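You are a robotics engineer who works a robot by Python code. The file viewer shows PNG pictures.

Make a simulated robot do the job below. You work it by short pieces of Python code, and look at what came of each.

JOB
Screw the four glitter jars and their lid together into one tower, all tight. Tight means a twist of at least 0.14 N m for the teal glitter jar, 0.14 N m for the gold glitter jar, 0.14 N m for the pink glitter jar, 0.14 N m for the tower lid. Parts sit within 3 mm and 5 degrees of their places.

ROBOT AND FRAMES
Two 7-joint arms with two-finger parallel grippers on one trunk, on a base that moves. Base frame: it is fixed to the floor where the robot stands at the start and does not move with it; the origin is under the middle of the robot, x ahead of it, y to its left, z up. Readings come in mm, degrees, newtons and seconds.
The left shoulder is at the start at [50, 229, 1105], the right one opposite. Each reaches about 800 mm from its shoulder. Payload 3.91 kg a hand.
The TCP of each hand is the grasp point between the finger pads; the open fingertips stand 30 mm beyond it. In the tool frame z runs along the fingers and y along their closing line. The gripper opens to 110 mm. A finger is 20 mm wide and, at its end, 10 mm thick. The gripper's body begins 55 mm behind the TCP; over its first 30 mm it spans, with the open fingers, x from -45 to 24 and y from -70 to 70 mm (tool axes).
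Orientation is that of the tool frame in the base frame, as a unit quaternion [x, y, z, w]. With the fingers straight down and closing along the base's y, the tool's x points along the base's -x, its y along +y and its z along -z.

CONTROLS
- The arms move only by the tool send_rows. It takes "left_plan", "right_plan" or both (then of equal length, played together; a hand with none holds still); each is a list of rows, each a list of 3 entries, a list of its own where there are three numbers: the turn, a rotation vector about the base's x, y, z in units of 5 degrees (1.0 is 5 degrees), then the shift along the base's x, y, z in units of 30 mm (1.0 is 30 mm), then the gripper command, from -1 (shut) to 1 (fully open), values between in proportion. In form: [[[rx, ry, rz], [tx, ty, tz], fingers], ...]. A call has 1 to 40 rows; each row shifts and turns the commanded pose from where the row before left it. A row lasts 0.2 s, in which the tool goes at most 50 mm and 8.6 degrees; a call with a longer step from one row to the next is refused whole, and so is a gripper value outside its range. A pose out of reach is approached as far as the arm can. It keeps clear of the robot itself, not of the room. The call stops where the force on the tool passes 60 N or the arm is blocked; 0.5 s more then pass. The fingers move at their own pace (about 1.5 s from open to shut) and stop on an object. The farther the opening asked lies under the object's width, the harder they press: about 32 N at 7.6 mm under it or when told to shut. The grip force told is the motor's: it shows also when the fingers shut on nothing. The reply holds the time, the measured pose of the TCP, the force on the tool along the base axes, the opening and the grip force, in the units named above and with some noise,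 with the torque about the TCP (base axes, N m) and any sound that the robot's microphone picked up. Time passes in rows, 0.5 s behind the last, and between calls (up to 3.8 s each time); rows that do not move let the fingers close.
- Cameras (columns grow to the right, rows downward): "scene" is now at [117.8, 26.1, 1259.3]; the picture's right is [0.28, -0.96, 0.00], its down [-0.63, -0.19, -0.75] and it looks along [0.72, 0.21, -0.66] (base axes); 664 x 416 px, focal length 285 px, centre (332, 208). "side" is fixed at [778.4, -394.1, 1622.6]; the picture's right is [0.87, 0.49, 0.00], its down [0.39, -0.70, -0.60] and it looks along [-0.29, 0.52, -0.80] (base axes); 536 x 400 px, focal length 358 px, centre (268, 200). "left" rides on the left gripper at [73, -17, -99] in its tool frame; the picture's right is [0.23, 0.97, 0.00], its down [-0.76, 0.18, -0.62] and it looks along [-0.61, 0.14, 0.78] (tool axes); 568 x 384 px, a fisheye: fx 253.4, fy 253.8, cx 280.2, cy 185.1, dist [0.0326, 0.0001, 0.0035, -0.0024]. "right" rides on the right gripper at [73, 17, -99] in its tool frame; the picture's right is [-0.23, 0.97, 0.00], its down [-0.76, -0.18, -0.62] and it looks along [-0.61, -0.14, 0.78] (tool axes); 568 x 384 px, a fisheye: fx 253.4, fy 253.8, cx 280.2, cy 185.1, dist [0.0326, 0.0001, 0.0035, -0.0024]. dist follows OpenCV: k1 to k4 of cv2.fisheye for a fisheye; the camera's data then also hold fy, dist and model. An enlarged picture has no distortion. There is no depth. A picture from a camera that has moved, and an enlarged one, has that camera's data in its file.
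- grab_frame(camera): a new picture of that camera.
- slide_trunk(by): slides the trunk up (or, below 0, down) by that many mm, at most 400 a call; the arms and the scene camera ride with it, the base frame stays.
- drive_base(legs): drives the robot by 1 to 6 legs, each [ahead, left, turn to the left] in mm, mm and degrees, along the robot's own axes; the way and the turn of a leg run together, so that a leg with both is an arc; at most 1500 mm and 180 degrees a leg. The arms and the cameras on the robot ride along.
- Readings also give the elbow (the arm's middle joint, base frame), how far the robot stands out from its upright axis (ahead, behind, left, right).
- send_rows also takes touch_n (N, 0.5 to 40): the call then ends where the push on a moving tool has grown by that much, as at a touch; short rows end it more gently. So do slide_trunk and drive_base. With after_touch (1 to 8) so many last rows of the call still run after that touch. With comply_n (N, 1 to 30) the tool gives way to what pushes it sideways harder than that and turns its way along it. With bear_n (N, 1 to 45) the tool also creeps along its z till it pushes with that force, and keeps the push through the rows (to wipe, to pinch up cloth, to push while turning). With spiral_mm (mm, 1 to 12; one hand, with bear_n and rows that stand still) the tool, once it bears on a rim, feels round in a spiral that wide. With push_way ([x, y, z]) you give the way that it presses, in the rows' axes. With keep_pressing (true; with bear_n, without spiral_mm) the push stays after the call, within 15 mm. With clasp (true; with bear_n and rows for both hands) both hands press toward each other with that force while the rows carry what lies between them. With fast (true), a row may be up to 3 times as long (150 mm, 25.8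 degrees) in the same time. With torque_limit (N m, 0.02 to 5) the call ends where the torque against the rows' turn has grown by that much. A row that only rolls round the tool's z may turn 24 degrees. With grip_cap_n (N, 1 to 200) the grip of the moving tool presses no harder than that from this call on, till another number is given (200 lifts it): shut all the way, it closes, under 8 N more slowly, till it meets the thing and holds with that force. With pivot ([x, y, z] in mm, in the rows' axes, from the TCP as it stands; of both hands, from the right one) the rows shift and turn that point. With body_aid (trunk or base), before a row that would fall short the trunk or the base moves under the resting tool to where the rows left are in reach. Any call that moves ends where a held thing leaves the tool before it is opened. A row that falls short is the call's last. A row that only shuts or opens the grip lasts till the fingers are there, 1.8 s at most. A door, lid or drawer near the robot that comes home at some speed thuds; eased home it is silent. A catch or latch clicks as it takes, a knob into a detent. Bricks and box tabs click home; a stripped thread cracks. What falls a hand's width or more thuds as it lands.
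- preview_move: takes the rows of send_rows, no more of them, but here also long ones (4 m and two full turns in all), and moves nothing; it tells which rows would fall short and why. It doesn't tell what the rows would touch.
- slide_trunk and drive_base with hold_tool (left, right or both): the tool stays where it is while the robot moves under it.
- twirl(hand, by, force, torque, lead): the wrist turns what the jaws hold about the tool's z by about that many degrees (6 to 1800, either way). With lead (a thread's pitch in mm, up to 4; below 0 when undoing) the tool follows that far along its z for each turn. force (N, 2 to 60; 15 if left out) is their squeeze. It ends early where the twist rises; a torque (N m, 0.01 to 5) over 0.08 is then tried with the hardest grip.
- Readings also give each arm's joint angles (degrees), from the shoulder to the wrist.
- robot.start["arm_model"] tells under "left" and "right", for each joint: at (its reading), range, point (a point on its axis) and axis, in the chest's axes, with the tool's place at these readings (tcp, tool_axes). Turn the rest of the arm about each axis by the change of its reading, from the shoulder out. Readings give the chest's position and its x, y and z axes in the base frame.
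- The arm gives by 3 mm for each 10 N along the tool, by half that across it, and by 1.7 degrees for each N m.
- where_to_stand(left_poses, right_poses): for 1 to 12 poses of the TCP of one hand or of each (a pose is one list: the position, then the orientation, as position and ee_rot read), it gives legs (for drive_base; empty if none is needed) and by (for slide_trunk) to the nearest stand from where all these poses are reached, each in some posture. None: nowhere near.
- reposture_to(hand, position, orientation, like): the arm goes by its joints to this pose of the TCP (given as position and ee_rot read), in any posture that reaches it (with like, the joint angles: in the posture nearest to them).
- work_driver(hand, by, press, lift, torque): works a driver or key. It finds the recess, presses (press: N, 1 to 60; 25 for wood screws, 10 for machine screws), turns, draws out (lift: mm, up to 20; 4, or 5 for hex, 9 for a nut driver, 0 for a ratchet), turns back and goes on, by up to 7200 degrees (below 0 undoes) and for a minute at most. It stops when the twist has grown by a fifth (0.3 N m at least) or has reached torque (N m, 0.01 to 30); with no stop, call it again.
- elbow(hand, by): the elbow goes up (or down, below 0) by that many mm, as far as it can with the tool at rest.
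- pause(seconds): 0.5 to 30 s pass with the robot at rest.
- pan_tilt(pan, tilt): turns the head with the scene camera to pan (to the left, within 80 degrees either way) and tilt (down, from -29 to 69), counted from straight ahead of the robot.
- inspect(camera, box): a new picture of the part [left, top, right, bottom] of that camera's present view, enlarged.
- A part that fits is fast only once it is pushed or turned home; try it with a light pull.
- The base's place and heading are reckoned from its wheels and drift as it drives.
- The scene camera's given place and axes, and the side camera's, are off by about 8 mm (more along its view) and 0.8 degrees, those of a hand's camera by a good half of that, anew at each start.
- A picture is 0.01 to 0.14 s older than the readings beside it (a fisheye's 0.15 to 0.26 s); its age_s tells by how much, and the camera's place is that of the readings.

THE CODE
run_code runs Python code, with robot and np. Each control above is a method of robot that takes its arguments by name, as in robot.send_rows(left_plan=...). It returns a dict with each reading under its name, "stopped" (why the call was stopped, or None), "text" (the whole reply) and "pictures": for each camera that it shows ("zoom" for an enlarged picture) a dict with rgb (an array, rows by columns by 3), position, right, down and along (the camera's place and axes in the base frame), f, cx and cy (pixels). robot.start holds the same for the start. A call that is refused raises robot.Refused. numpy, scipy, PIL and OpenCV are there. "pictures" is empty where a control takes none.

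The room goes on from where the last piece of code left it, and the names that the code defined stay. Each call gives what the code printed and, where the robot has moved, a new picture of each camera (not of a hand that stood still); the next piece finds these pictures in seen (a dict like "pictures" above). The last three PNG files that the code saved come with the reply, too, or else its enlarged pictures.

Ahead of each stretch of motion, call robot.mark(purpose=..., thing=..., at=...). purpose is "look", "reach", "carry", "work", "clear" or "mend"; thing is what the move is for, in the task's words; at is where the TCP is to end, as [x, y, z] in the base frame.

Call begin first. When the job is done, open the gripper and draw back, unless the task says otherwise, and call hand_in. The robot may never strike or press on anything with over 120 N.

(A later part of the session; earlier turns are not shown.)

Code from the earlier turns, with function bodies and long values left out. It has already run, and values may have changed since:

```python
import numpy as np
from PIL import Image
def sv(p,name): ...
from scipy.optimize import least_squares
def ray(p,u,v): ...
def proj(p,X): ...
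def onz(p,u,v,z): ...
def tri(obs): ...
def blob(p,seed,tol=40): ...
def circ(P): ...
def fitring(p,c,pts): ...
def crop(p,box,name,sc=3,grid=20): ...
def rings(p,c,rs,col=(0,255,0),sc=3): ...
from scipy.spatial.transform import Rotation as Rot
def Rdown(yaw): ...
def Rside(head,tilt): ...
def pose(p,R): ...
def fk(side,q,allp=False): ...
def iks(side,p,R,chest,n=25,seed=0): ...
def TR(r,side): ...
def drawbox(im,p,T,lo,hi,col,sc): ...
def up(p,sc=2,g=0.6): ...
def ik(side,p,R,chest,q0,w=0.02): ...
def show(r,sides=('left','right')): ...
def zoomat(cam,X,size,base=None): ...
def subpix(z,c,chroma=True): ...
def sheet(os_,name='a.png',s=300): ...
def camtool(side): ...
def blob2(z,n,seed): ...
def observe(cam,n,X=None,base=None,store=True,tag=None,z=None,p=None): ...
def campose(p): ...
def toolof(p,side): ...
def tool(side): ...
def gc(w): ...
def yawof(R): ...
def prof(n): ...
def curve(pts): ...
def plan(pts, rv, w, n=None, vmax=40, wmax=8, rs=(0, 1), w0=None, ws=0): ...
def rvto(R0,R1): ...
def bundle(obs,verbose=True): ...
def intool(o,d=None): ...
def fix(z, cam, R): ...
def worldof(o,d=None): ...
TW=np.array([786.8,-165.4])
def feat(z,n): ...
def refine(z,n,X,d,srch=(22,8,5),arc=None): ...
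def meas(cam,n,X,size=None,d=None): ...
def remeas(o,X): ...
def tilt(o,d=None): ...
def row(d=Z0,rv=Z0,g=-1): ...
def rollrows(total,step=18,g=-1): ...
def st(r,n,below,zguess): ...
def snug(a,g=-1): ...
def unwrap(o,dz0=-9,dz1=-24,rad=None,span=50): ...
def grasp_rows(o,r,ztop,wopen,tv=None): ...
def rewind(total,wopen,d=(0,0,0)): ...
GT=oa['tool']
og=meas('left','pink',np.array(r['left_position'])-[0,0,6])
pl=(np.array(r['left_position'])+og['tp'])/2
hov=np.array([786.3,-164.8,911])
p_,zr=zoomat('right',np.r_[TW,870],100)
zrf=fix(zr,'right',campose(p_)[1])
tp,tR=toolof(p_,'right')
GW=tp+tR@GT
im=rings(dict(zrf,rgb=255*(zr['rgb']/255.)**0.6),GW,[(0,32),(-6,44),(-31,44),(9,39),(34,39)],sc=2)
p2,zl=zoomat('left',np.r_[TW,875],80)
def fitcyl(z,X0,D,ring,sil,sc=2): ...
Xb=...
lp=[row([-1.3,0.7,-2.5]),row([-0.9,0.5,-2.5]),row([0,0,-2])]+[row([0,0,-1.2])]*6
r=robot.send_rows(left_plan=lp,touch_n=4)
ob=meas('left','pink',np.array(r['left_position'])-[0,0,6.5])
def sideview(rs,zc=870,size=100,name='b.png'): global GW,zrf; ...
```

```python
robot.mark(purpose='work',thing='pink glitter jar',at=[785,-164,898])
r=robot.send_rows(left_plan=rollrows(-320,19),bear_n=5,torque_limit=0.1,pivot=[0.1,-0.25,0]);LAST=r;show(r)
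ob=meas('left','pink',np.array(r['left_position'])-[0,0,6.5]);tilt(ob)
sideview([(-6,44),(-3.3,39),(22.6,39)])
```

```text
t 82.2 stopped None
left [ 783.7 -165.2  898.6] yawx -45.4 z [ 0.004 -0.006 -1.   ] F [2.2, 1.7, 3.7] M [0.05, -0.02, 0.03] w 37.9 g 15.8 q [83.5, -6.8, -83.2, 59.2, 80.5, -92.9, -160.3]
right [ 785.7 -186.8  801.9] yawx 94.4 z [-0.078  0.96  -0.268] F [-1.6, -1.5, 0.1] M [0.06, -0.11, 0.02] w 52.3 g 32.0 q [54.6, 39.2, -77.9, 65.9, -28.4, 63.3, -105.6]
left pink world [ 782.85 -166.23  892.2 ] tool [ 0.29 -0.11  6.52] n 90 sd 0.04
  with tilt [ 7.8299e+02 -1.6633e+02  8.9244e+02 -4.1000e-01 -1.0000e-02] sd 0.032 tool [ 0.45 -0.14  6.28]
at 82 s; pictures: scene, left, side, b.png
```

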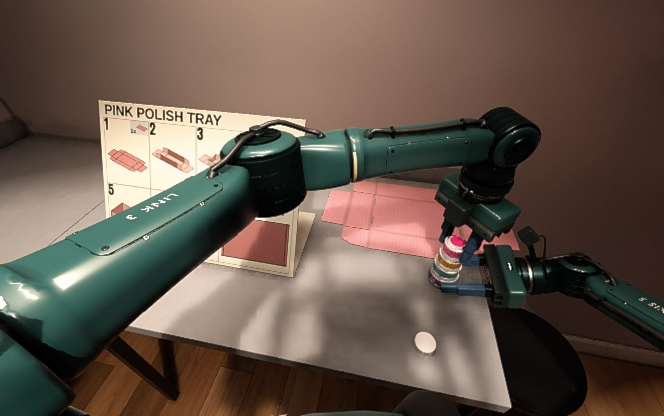

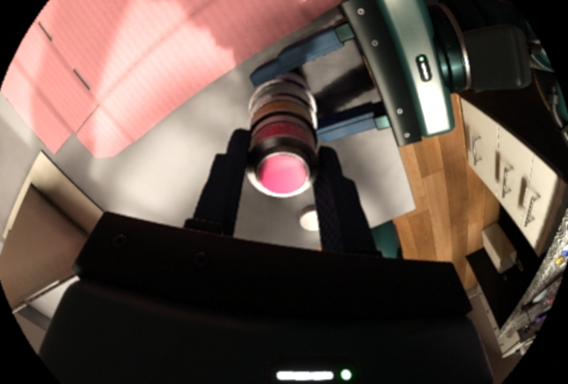

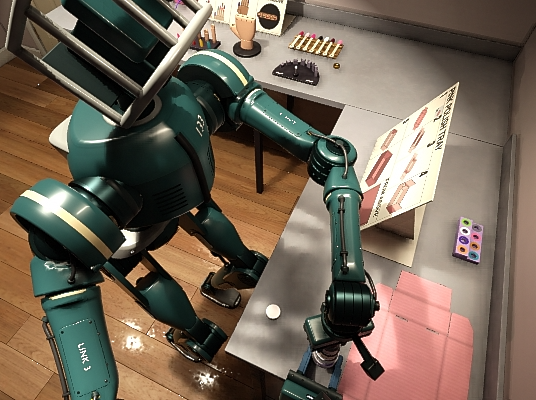

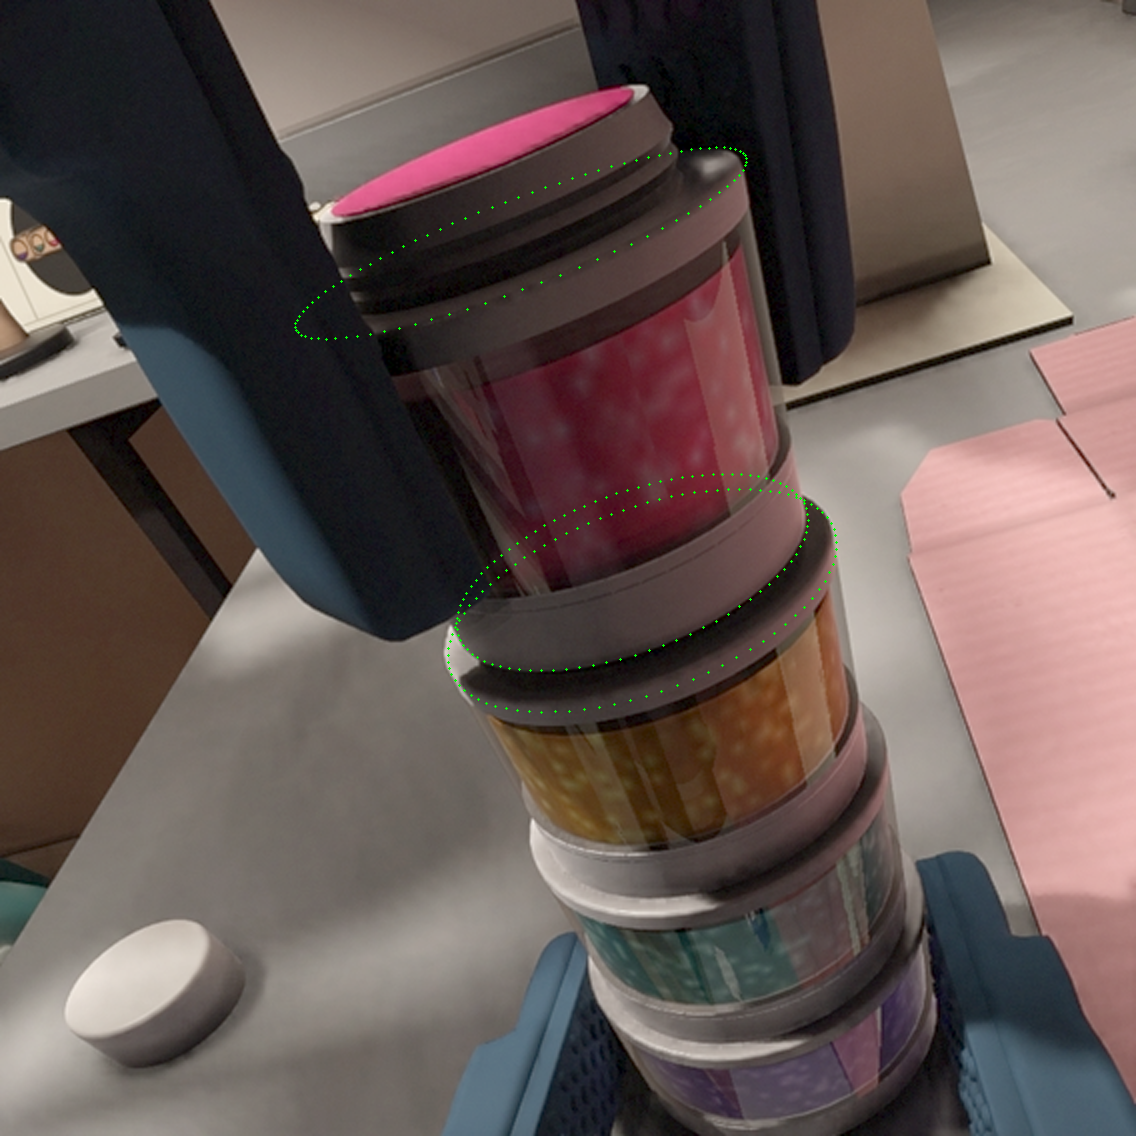

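```python
r=robot.send_rows(left_plan=rewind(260,49,(0.9,0.5,1.5)));show(r)
ob=meas('left','pink',np.array(r['left_position'])-[0,0,6.5]);tilt(ob)
if r['stopped'] is None and np.abs(ob['tool'][:2]).max()<1.3 and np.abs(r['left_ft_force']).max()<6:
    r=robot.send_rows(left_plan=rollrows(-255,14),bear_n=4,torque_limit=0.1);show(r)
LAST=r
```

```text
t 86.6 stopped None
left [ 784.9 -164.5  899. ] yawx -145.4 z [-0.003  0.003 -1.   ] F [0.1, -0.3, 0.9] M [0.01, 0.04, 0.01] w 37.9 g 15.6 q [74.4, -9.5, -67.1, 58.7, 63.1, -102.8, 96.4]
right [ 786.1 -186.3  802. ] yawx 93.8 z [-0.079  0.959 -0.271] F [-0.8, 1.5, 0.2] M [0.0, -0.01, 0.0] w 52.3 g 31.6 q [54.9, 39.3, -78.0, 66.1, -28.5, 63.2, -105.2]
left pink world [ 783.   -162.16  891.81] tool [0.09 0.04 7.25] n 90 sd 0.04
  with tilt [ 7.8291e+02 -1.6224e+02  8.9199e+02 -2.5000e-01  5.6000e-01] sd 0.024 tool [0.21 0.03 7.07]
t 90.5 stopped stopped in row 18 (left hand): the torque grew by the amount asked; the commanded pose is now the measured one
left [ 785.4 -163.1  897.3] yawx 10.3 z [ 0.007 -0.011 -1.   ] F [-0.2, 0.2, 0.3] M [-0.05, 0.03, -0.21] w 37.8 g 18.9 q [79.7, -6.9, -76.9, 59.9, 73.8, -96.3, -105.2]
right [ 786.  -186.2  801.9] yawx 94.0 z [-0.085  0.959 -0.269] F [-0.4, -0.3, -0.2] M [0.05, -0.01, 0.17] w 52.3 g 31.6 q [54.9, 39.1, -78.0, 65.8, -28.5, 63.7, -105.3]
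at 91 s; pictures: scene, left, side, 231_zoom.png
```

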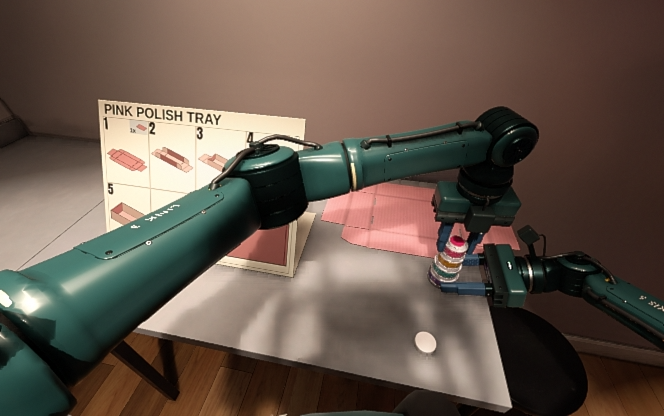

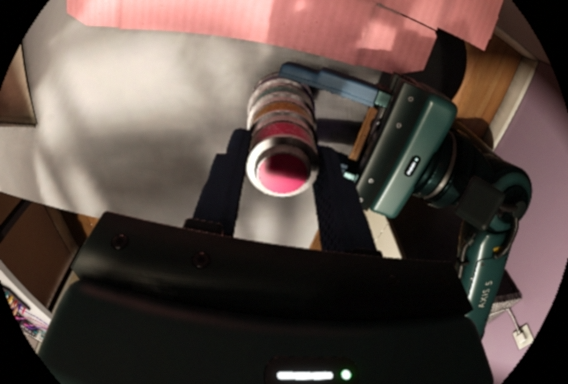

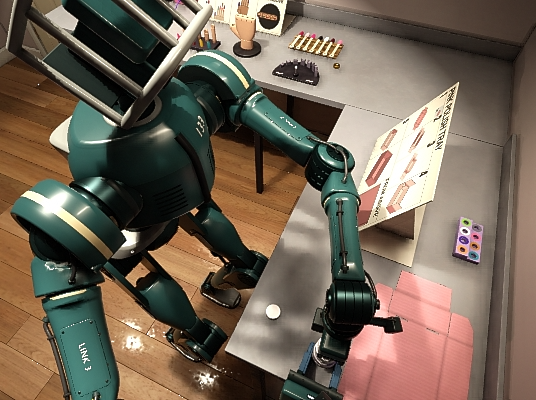

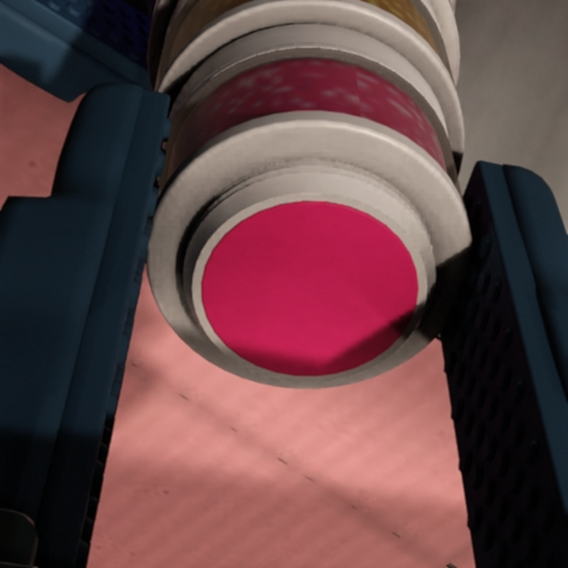

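```python
r=snug(9);LAST=r;show(r)
```

```text
yaw 2.1 q7 -113.6 Mz left 0.26 right about the axis -0.206 F [0.1, -0.7, 1.4] None []
t 91.3 stopped None
left [ 785.8 -163.   897.2] yawx 2.1 z [ 0.004 -0.014 -1.   ] F [0.1, -0.7, 1.4] M [-0.02, 0.05, 0.26] w 37.8 g 19.4 q [79.8, -6.9, -77.1, 59.8, 74.1, -96.0, -113.6]
right [ 786.2 -186.3  801.9] yawx 93.5 z [-0.076  0.96  -0.269] F [-0.4, 1.3, 0.8] M [0.03, -0.04, -0.2] w 52.3 g 31.7 q [54.7, 39.5, -77.9, 66.5, -28.4, 62.6, -105.1]
at 91 s; pictures: scene, left, side
```

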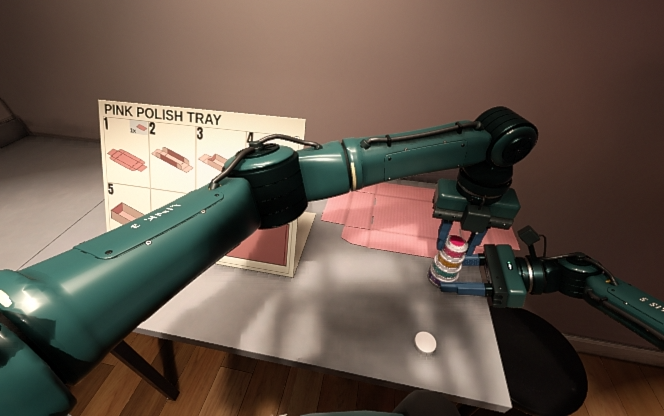

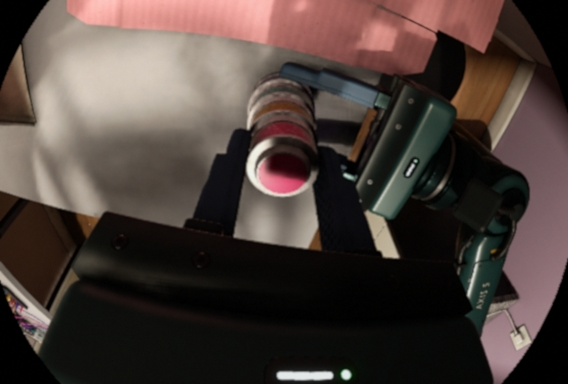

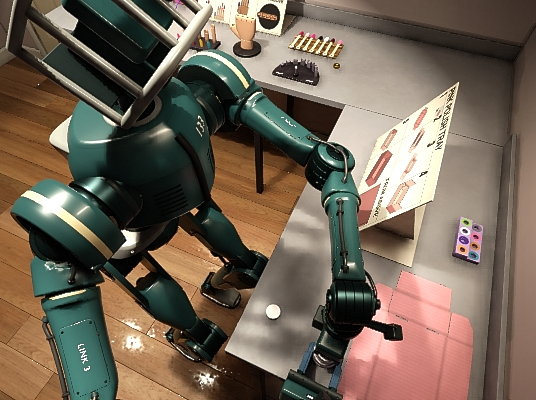

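```python
pl,Rl=TR(r,'left');G=np.array([640.3,-139.2,791.])
hov=np.r_[G[:2],842]
lev=np.degrees(np.cross([0.005,-0.012,-1],[0,0,-1.]))
rv=np.degrees((Rot.from_rotvec([0,0,np.radians(138)])*Rot.from_rotvec(np.radians(lev))).as_rotvec())
lp=[row(g=gc(54))]+plan([pl,pl+[-1,0,32],(740,-156,942),(665,-143,915),hov+[2,0,22],hov],rv,54,rs=(0.0,0.95),vmax=30,wmax=8.5)+[row(g=gc(54))]
print(len(lp),robot.preview_move(left_plan=lp)['text'])
robot.mark(purpose='reach',thing='tower lid',at=hov.round().tolist())
r=robot.send_rows(left_plan=lp);show(r);LAST=r
og=meas('left','lid',G);tilt(og);print(og['tp'],og['tR'][:,2])
Image.fromarray(rings(og['zf'],og['X'],[(0,33.8),(-11,34)],sc=2)).save('a.png')
sideview([(-6,44),(-4.8,39),(21,39),(26.2,27)])
```

```text
22 every row is in reach
t 96.0 stopped None
left [ 639.3 -141.1  842.2] yawx 139.5 z [-0.002  0.007 -1.   ] F [0.1, 0.7, -0.6] M [-0.03, 0.01, 0.0] w 53.8 g 0.1 q [72.1, 4.0, -86.2, 97.8, 72.8, -94.9, 51.8]
right [ 786.  -186.3  801.9] yawx 93.6 z [-0.08   0.96  -0.269] F [-0.1, 0.1, -0.6] M [0.01, 0.02, 0.02] w 52.3 g 31.9 q [54.7, 39.1, -78.0, 65.9, -28.4, 63.3, -105.4]
left lid world [ 642.17 -138.41  789.82] tool [5.000e-02 2.230e+00 5.278e+01] n 86 sd 0.06
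  with tilt [ 6.4205e+02 -1.3834e+02  7.9013e+02  5.4000e-01  1.2000e-01] sd 0.053 tool [ 0.19  2.2  52.47]
[ 641.0153143  -140.42643827  842.59809932] [-0.00467105  0.00550027 -0.99997396]
at 96 s; pictures: scene, left, side, a.png, b.png
```

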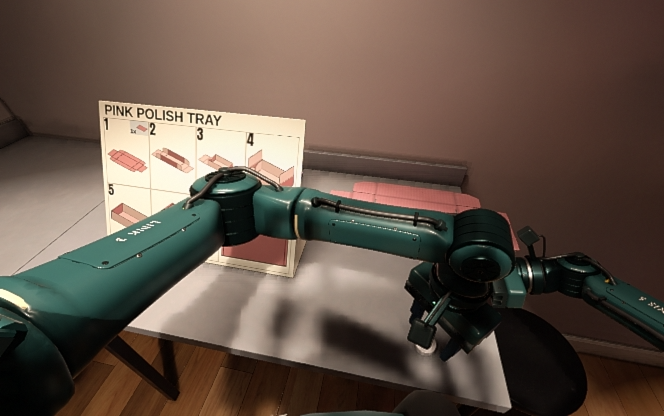

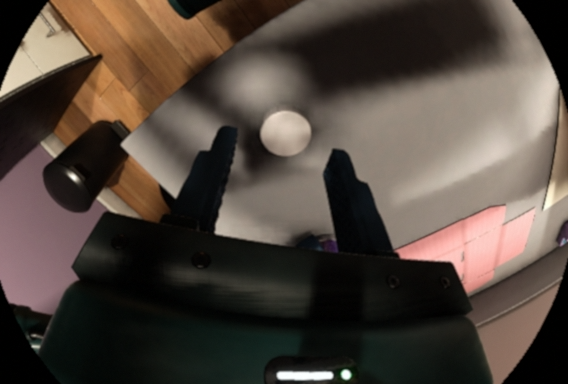

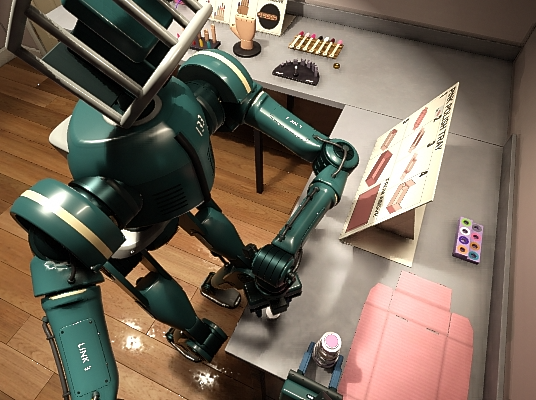

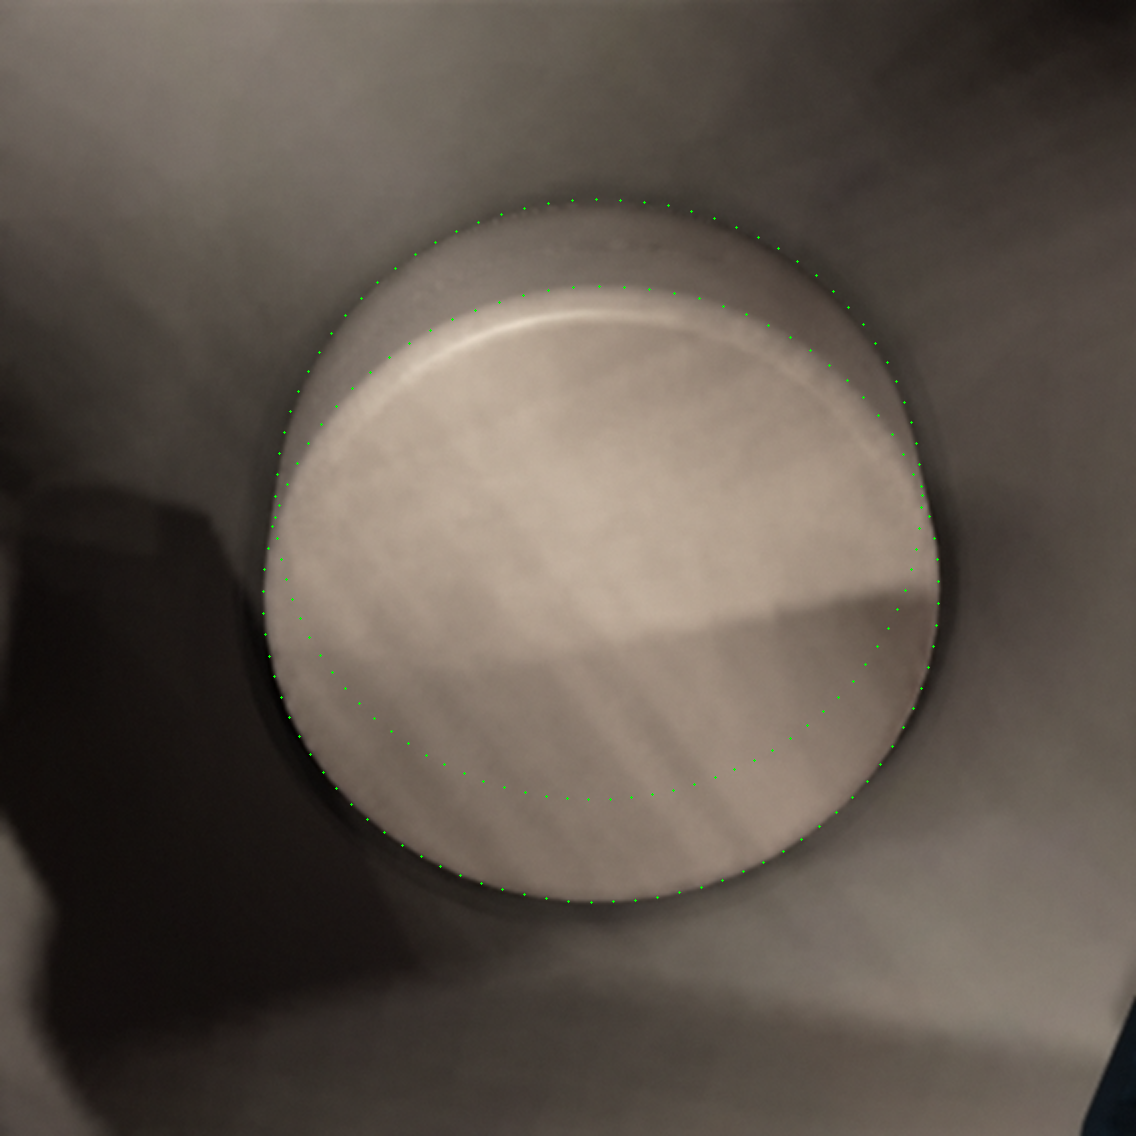

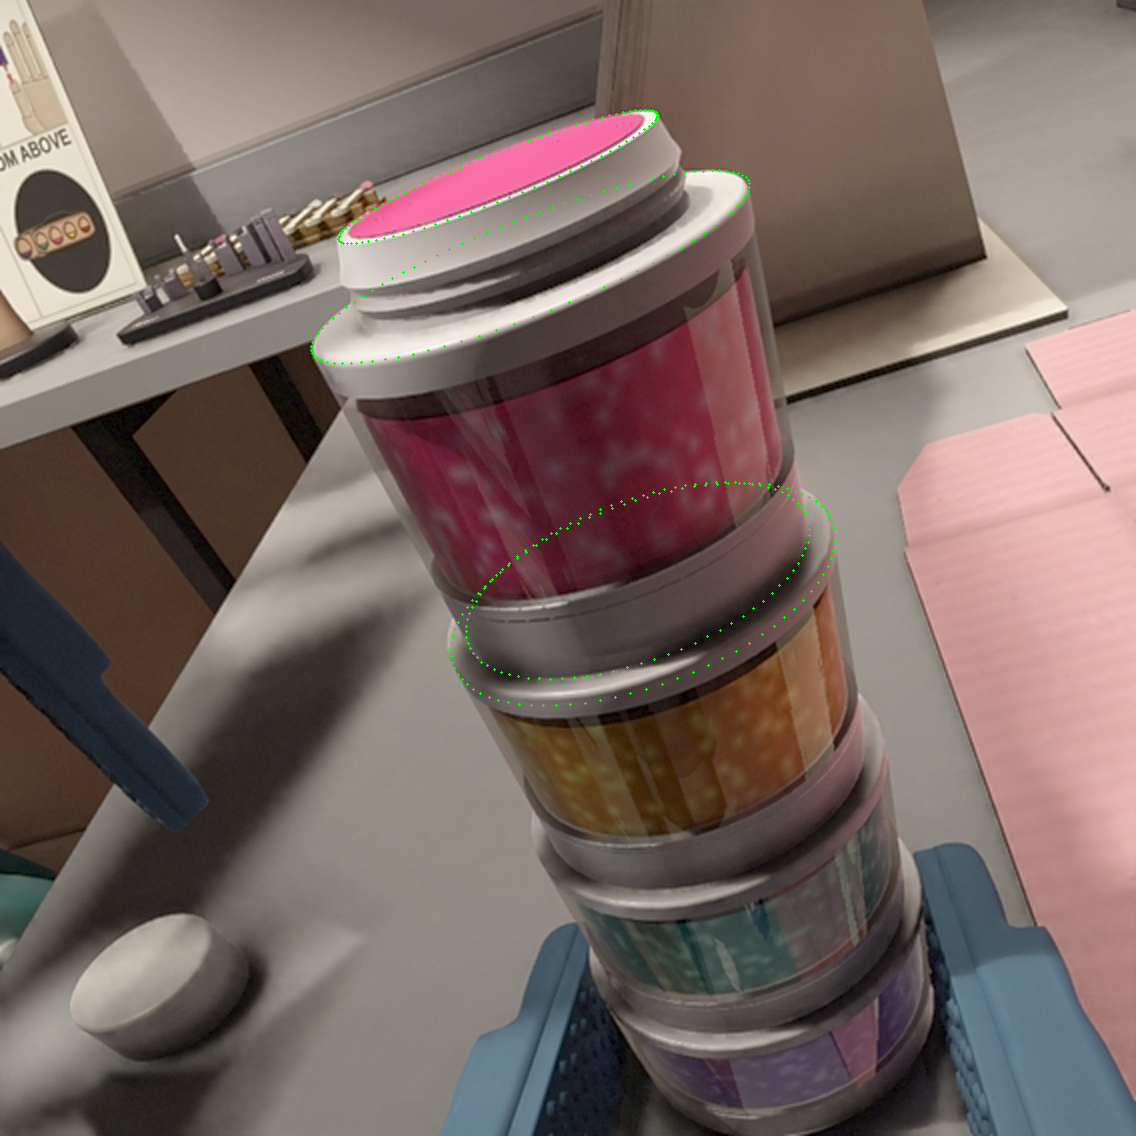

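```python
lp,d=grasp_rows(og,r,21.5,50,np.array([0.1,2.2,52.6]))
for q in lp: q[0]=[a*0.6 for a in q[0]]
lp=lp[:-1]+[row(g=gc(50))]
robot.mark(purpose='reach',thing='tower lid',at=(np.array(r['left_position'])+d).round().tolist())
r=robot.send_rows(left_plan=lp,touch_n=4);show(r);LAST=r
og=meas('left','lid',np.array(r['left_position'])-[0,0,21.5]);tilt(og);print(og['tp'],og['tR'][:,2])
p_,zr=zoomat('right',np.r_[og['X'][:2],790],90);Image.fromarray(up(zr,2,0.6)).save('b.png')
Image.fromarray(rings(dict(og['zf'],rgb=255*(og['z']['rgb']/255.)**0.6),og['X'],[(0,33.8),(-10.3,34)],sc=2)).save('a.png')
```

```text
shift [  1.18   2.07 -31.09] level by [-0.36 -0.18 -0.  ]
t 97.7 stopped None
left [ 639.9 -135.7  813.1] yawx 139.5 z [-0.002 -0.006 -1.   ] F [0.4, 0.2, 0.1] M [0.01, 0.01, 0.0] w 49.9 g 0.0 q [69.3, 5.2, -88.6, 97.2, 69.6, -91.8, 50.7]
right [ 786.  -186.2  801.9] yawx 93.6 z [-0.08   0.96  -0.269] F [-0.5, -0.3, 0.8] M [0.05, -0.02, 0.01] w 52.3 g 32.1 q [54.7, 39.1, -78.0, 65.9, -28.4, 63.2, -105.4]
left lid world [ 643.07 -137.64  790.82] tool [-2.15 -0.71 21.99] n 73 sd 0.07
  with tilt [ 6.4316e+02 -1.3766e+02  7.9068e+02  3.0000e-02  3.7000e-01] sd 0.067 tool [-2.23 -0.66 22.13]
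[ 641.95595669 -135.63713227  812.80906198] [-0.00294376 -0.00326001 -0.99999035]
at 98 s; pictures: scene, left, side, b.png, a.png
```

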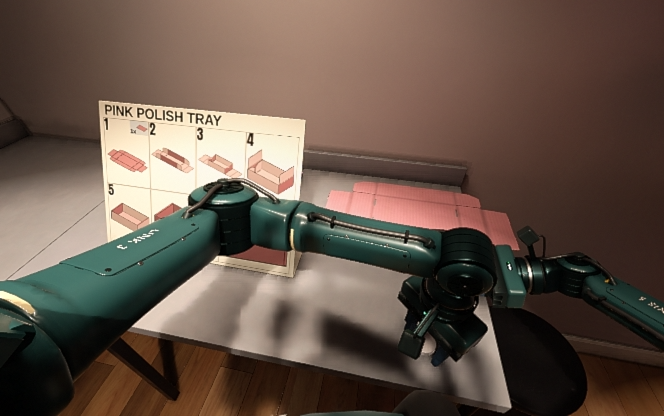

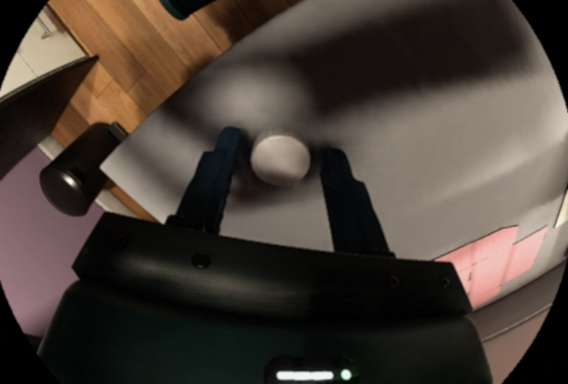

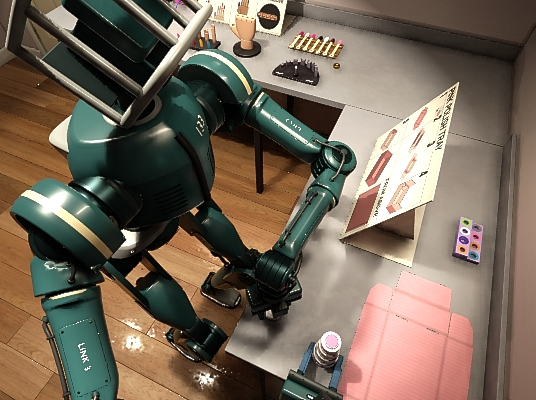

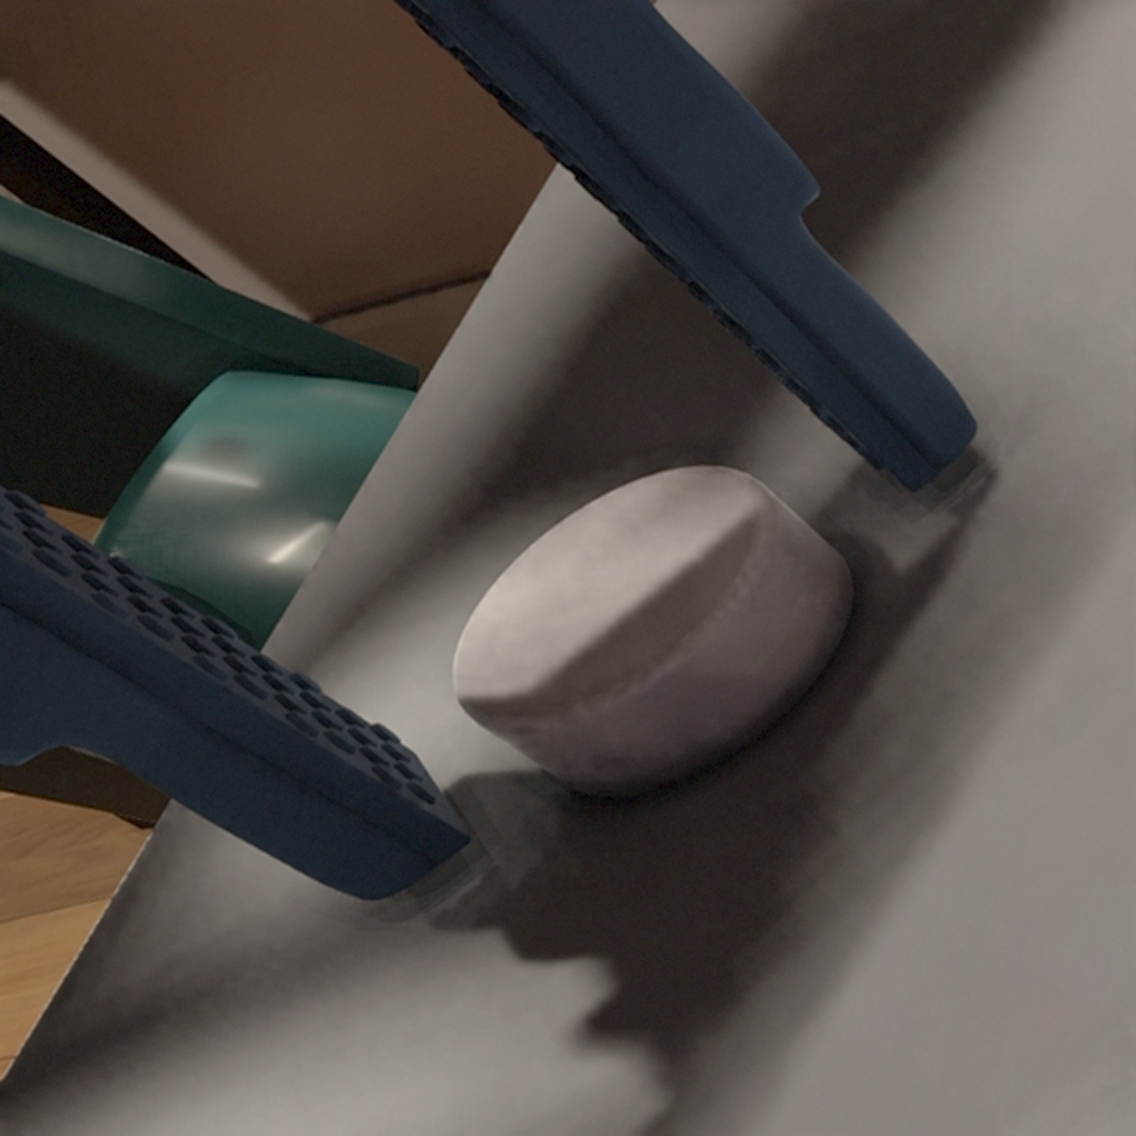

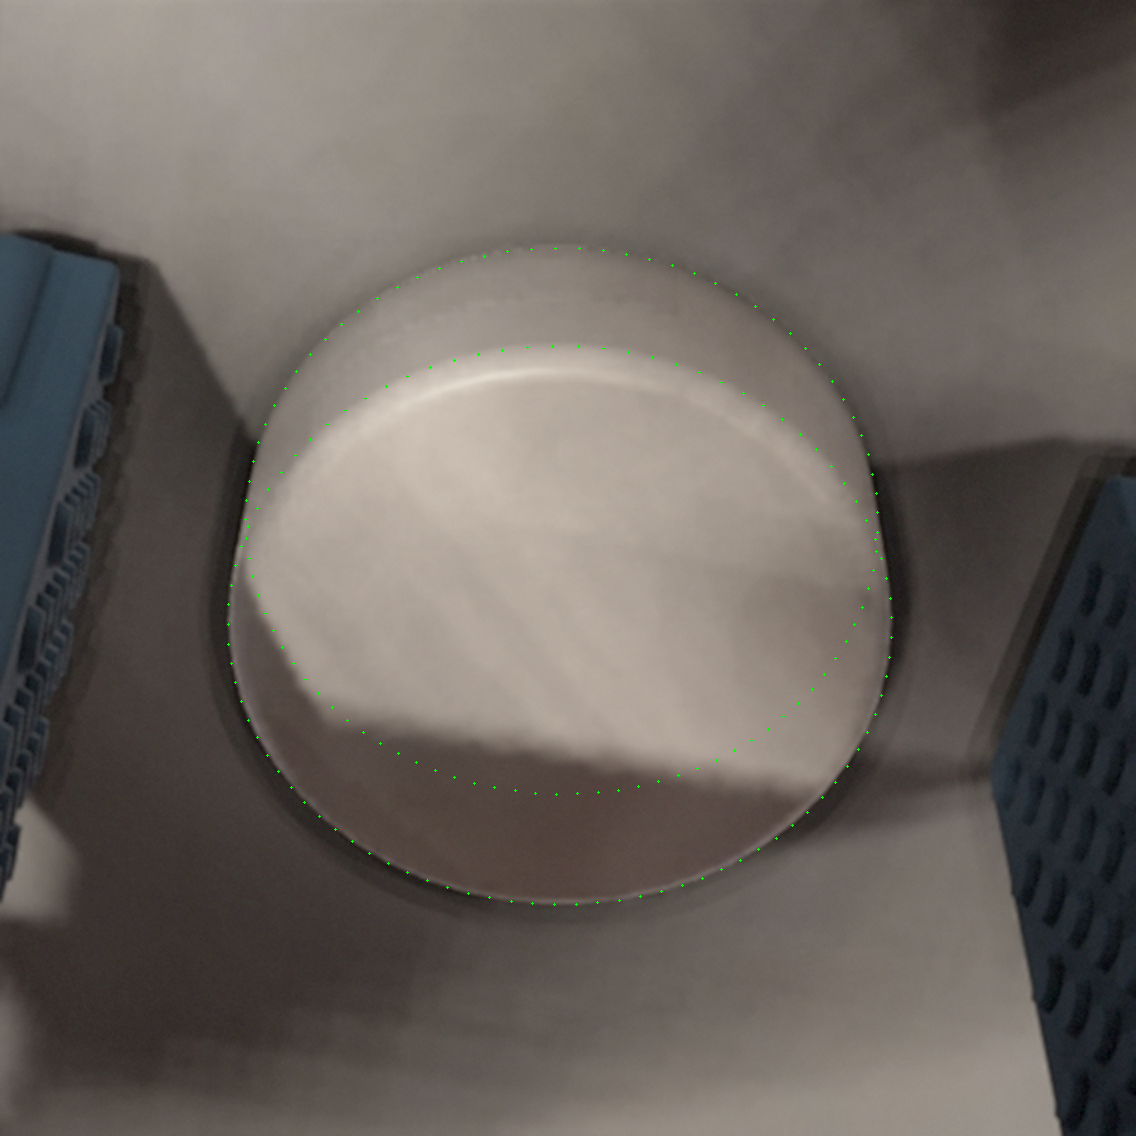

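```python
r=robot.send_rows(left_plan=[row([1.1,-1.7,-0.6],[0.1,-0.07,0],gc(50)),row(g=-1)],grip_cap_n=20);show(r);LAST=r
og=meas('left','lid',np.array(r['left_position'])-[0,0,21.5]);tilt(og);print(og['tp'],og['tR'][:,2])
p_,zr=zoomat('right',np.r_[og['X'][:2],790],90);Image.fromarray(up(zr,2,0.6)).save('b.png')
Image.fromarray(rings(dict(og['zf'],rgb=255*(og['z']['rgb']/255.)**0.6),og['X'],[(0,33.8),(-10.3,34)],sc=2)).save('a.png')
```

```text
t 98.8 stopped None
left [ 641.4 -139.8  810.9] yawx 139.4 z [-0.001 -0.002 -1.   ] F [0.6, 0.3, 0.1] M [0.03, -0.02, -0.01] w 33.4 g 17.6 q [69.2, 4.8, -88.6, 96.4, 69.4, -91.6, 50.3]
right [ 786.  -186.2  801.9] yawx 93.6 z [-0.08   0.96  -0.269] F [-0.1, 0.5, -0.4] M [0.05, -0.02, -0.02] w 52.3 g 31.9 q [54.7, 39.1, -78.0, 65.9, -28.4, 63.2, -105.4]
left lid world [ 640.49 -139.13  793.19] tool [ 0.76 -0.25 18.23] n 60 sd 0.07
  with tilt [ 6.4054e+02 -1.3915e+02  7.9303e+02 -2.7000e-01  3.4000e-01] sd 0.065 tool [ 0.71 -0.22 18.39]
[ 641.25147387 -139.37216163  811.42328408] [-0.00150045 -0.00371185 -0.99999199]
at 99 s; pictures: scene, left, side, b.png, a.png
```

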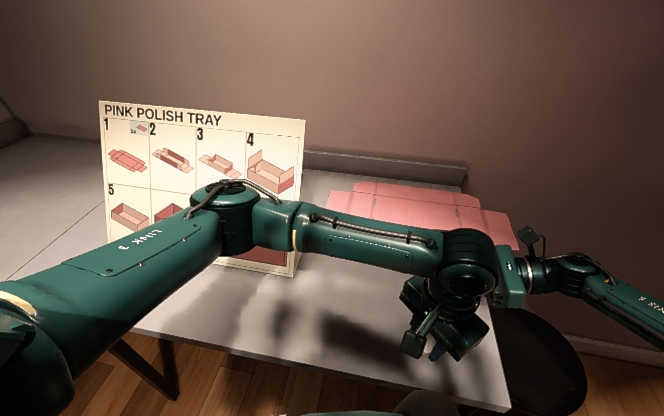

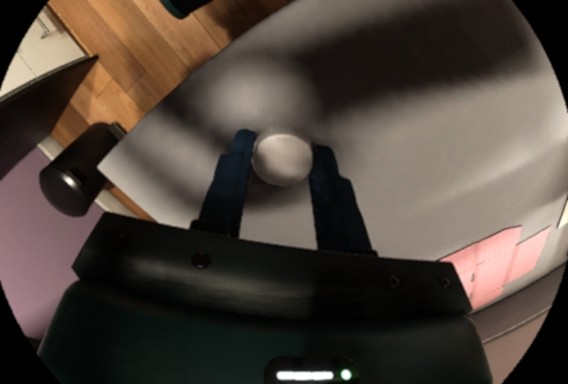

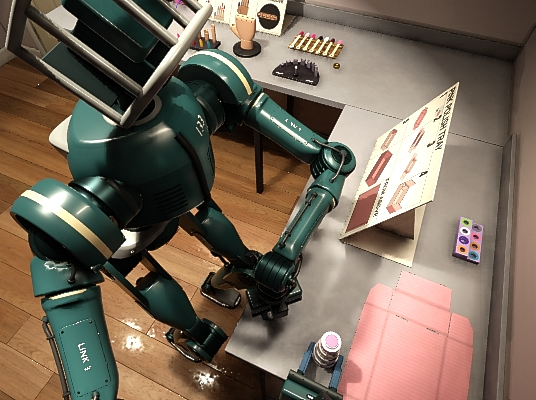

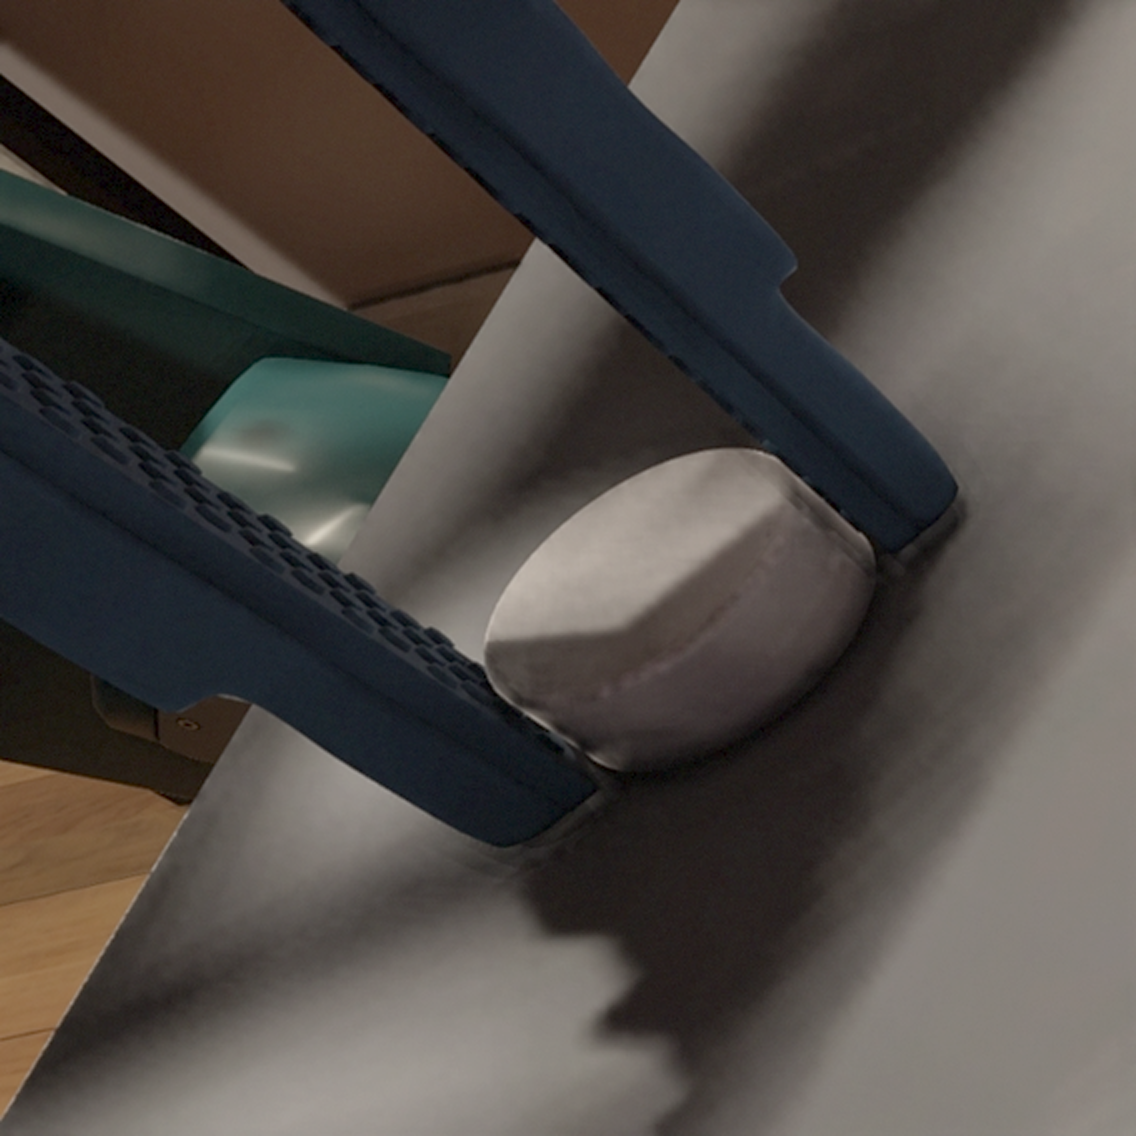

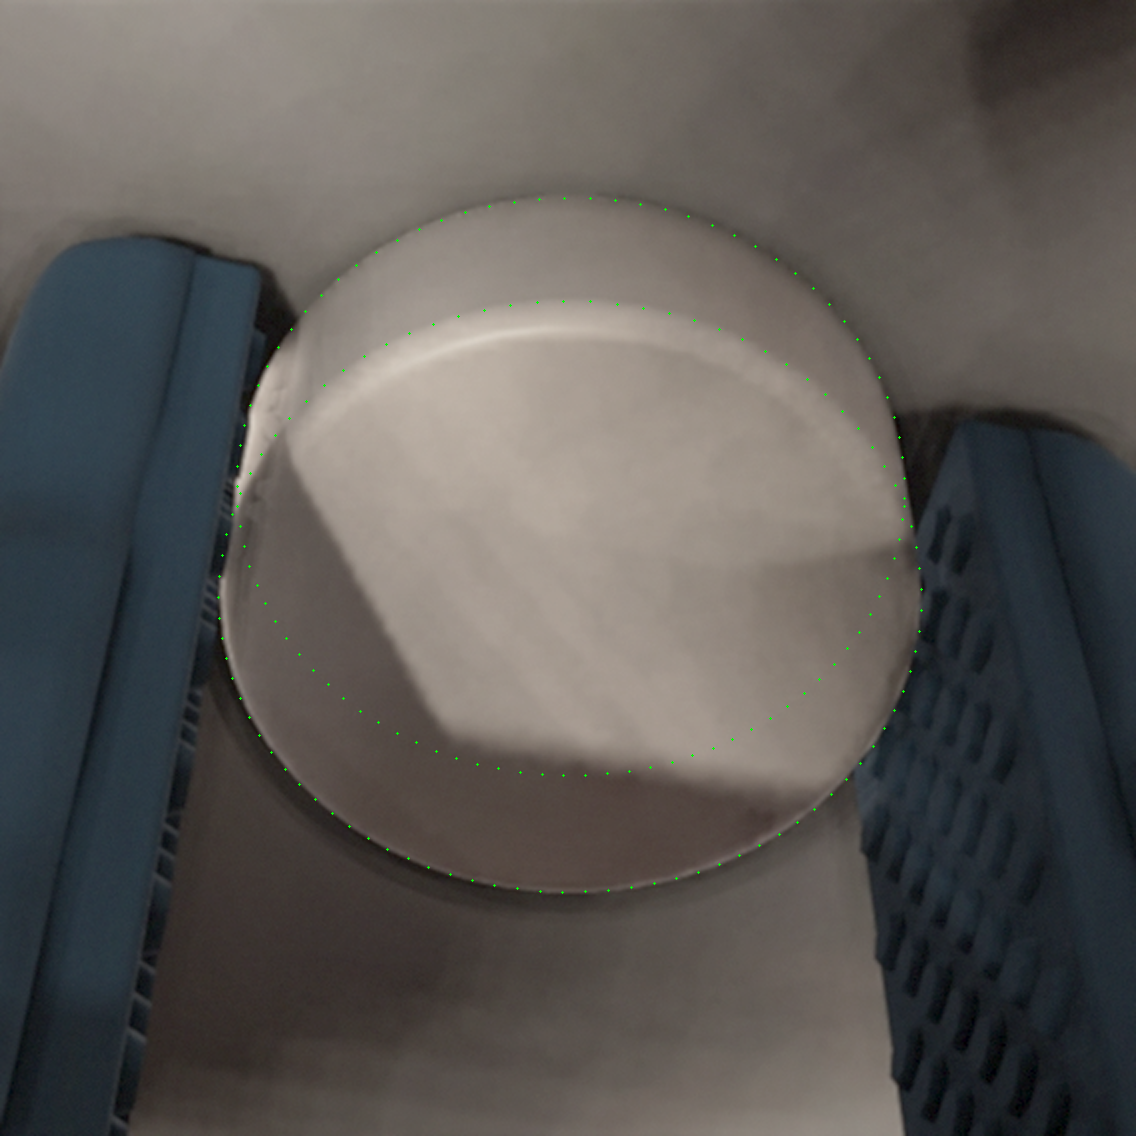

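```python
pl=(np.array(r['left_position'])+og['tp'])/2
hov=np.array([784.9,-164.2,929.5])
lp=plan([pl,pl+[3,-1,45],(690,-148,930),(755,-159,948),hov+[-5,1,10],hov],[0,0,135],-1,rs=(0.03,0.97),vmax=30,wmax=8.5)+[row()]
print(len(lp),robot.preview_move(left_plan=lp)['text'])
robot.mark(purpose='carry',thing='tower lid',at=hov.round().tolist())
r=robot.send_rows(left_plan=lp);LAST=r;show(r)
ob=meas('left','lid',np.array(r['left_position'])-[0,0,19]);tilt(ob)
sideview([(21,39),(26.2,27),(35,34),(45.3,34)],zc=895,size=70)
Image.fromarray(rings(dict(ob['zf'],rgb=255*(ob['z']['rgb']/255.)**0.6),ob['X'],[(0,33.8),(-10.3,34)],sc=2)).save('a.png')
```

```text
21 every row is in reach
t 103.1 stopped None
left [ 784.5 -164.6  928.6] yawx -85.4 z [-0.001  0.001 -1.   ] F [0.1, -0.4, -0.1] M [0.05, 0.02, 0.03] w 33.4 g 17.3 q [83.2, -7.7, -76.3, 59.0, 76.6, -98.9, 159.3]
right [ 786.  -186.2  801.9] yawx 93.6 z [-0.08   0.96  -0.269] F [0.6, -0.2, -0.1] M [0.01, -0.03, 0.0] w 52.3 g 32.2 q [54.7, 39.1, -78.0, 65.8, -28.4, 63.3, -105.4]
left lid world [ 781.85 -164.26  910.47] tool [ 0.49 -0.21 18.62] n 51 sd 0.06
  with tilt [ 7.8178e+02 -1.6413e+02  9.1025e+02 -2.4000e-01 -3.4000e-01] sd 0.051 tool [ 0.35 -0.15 18.85]
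at 103 s; pictures: scene, left, side, b.png, a.png
```

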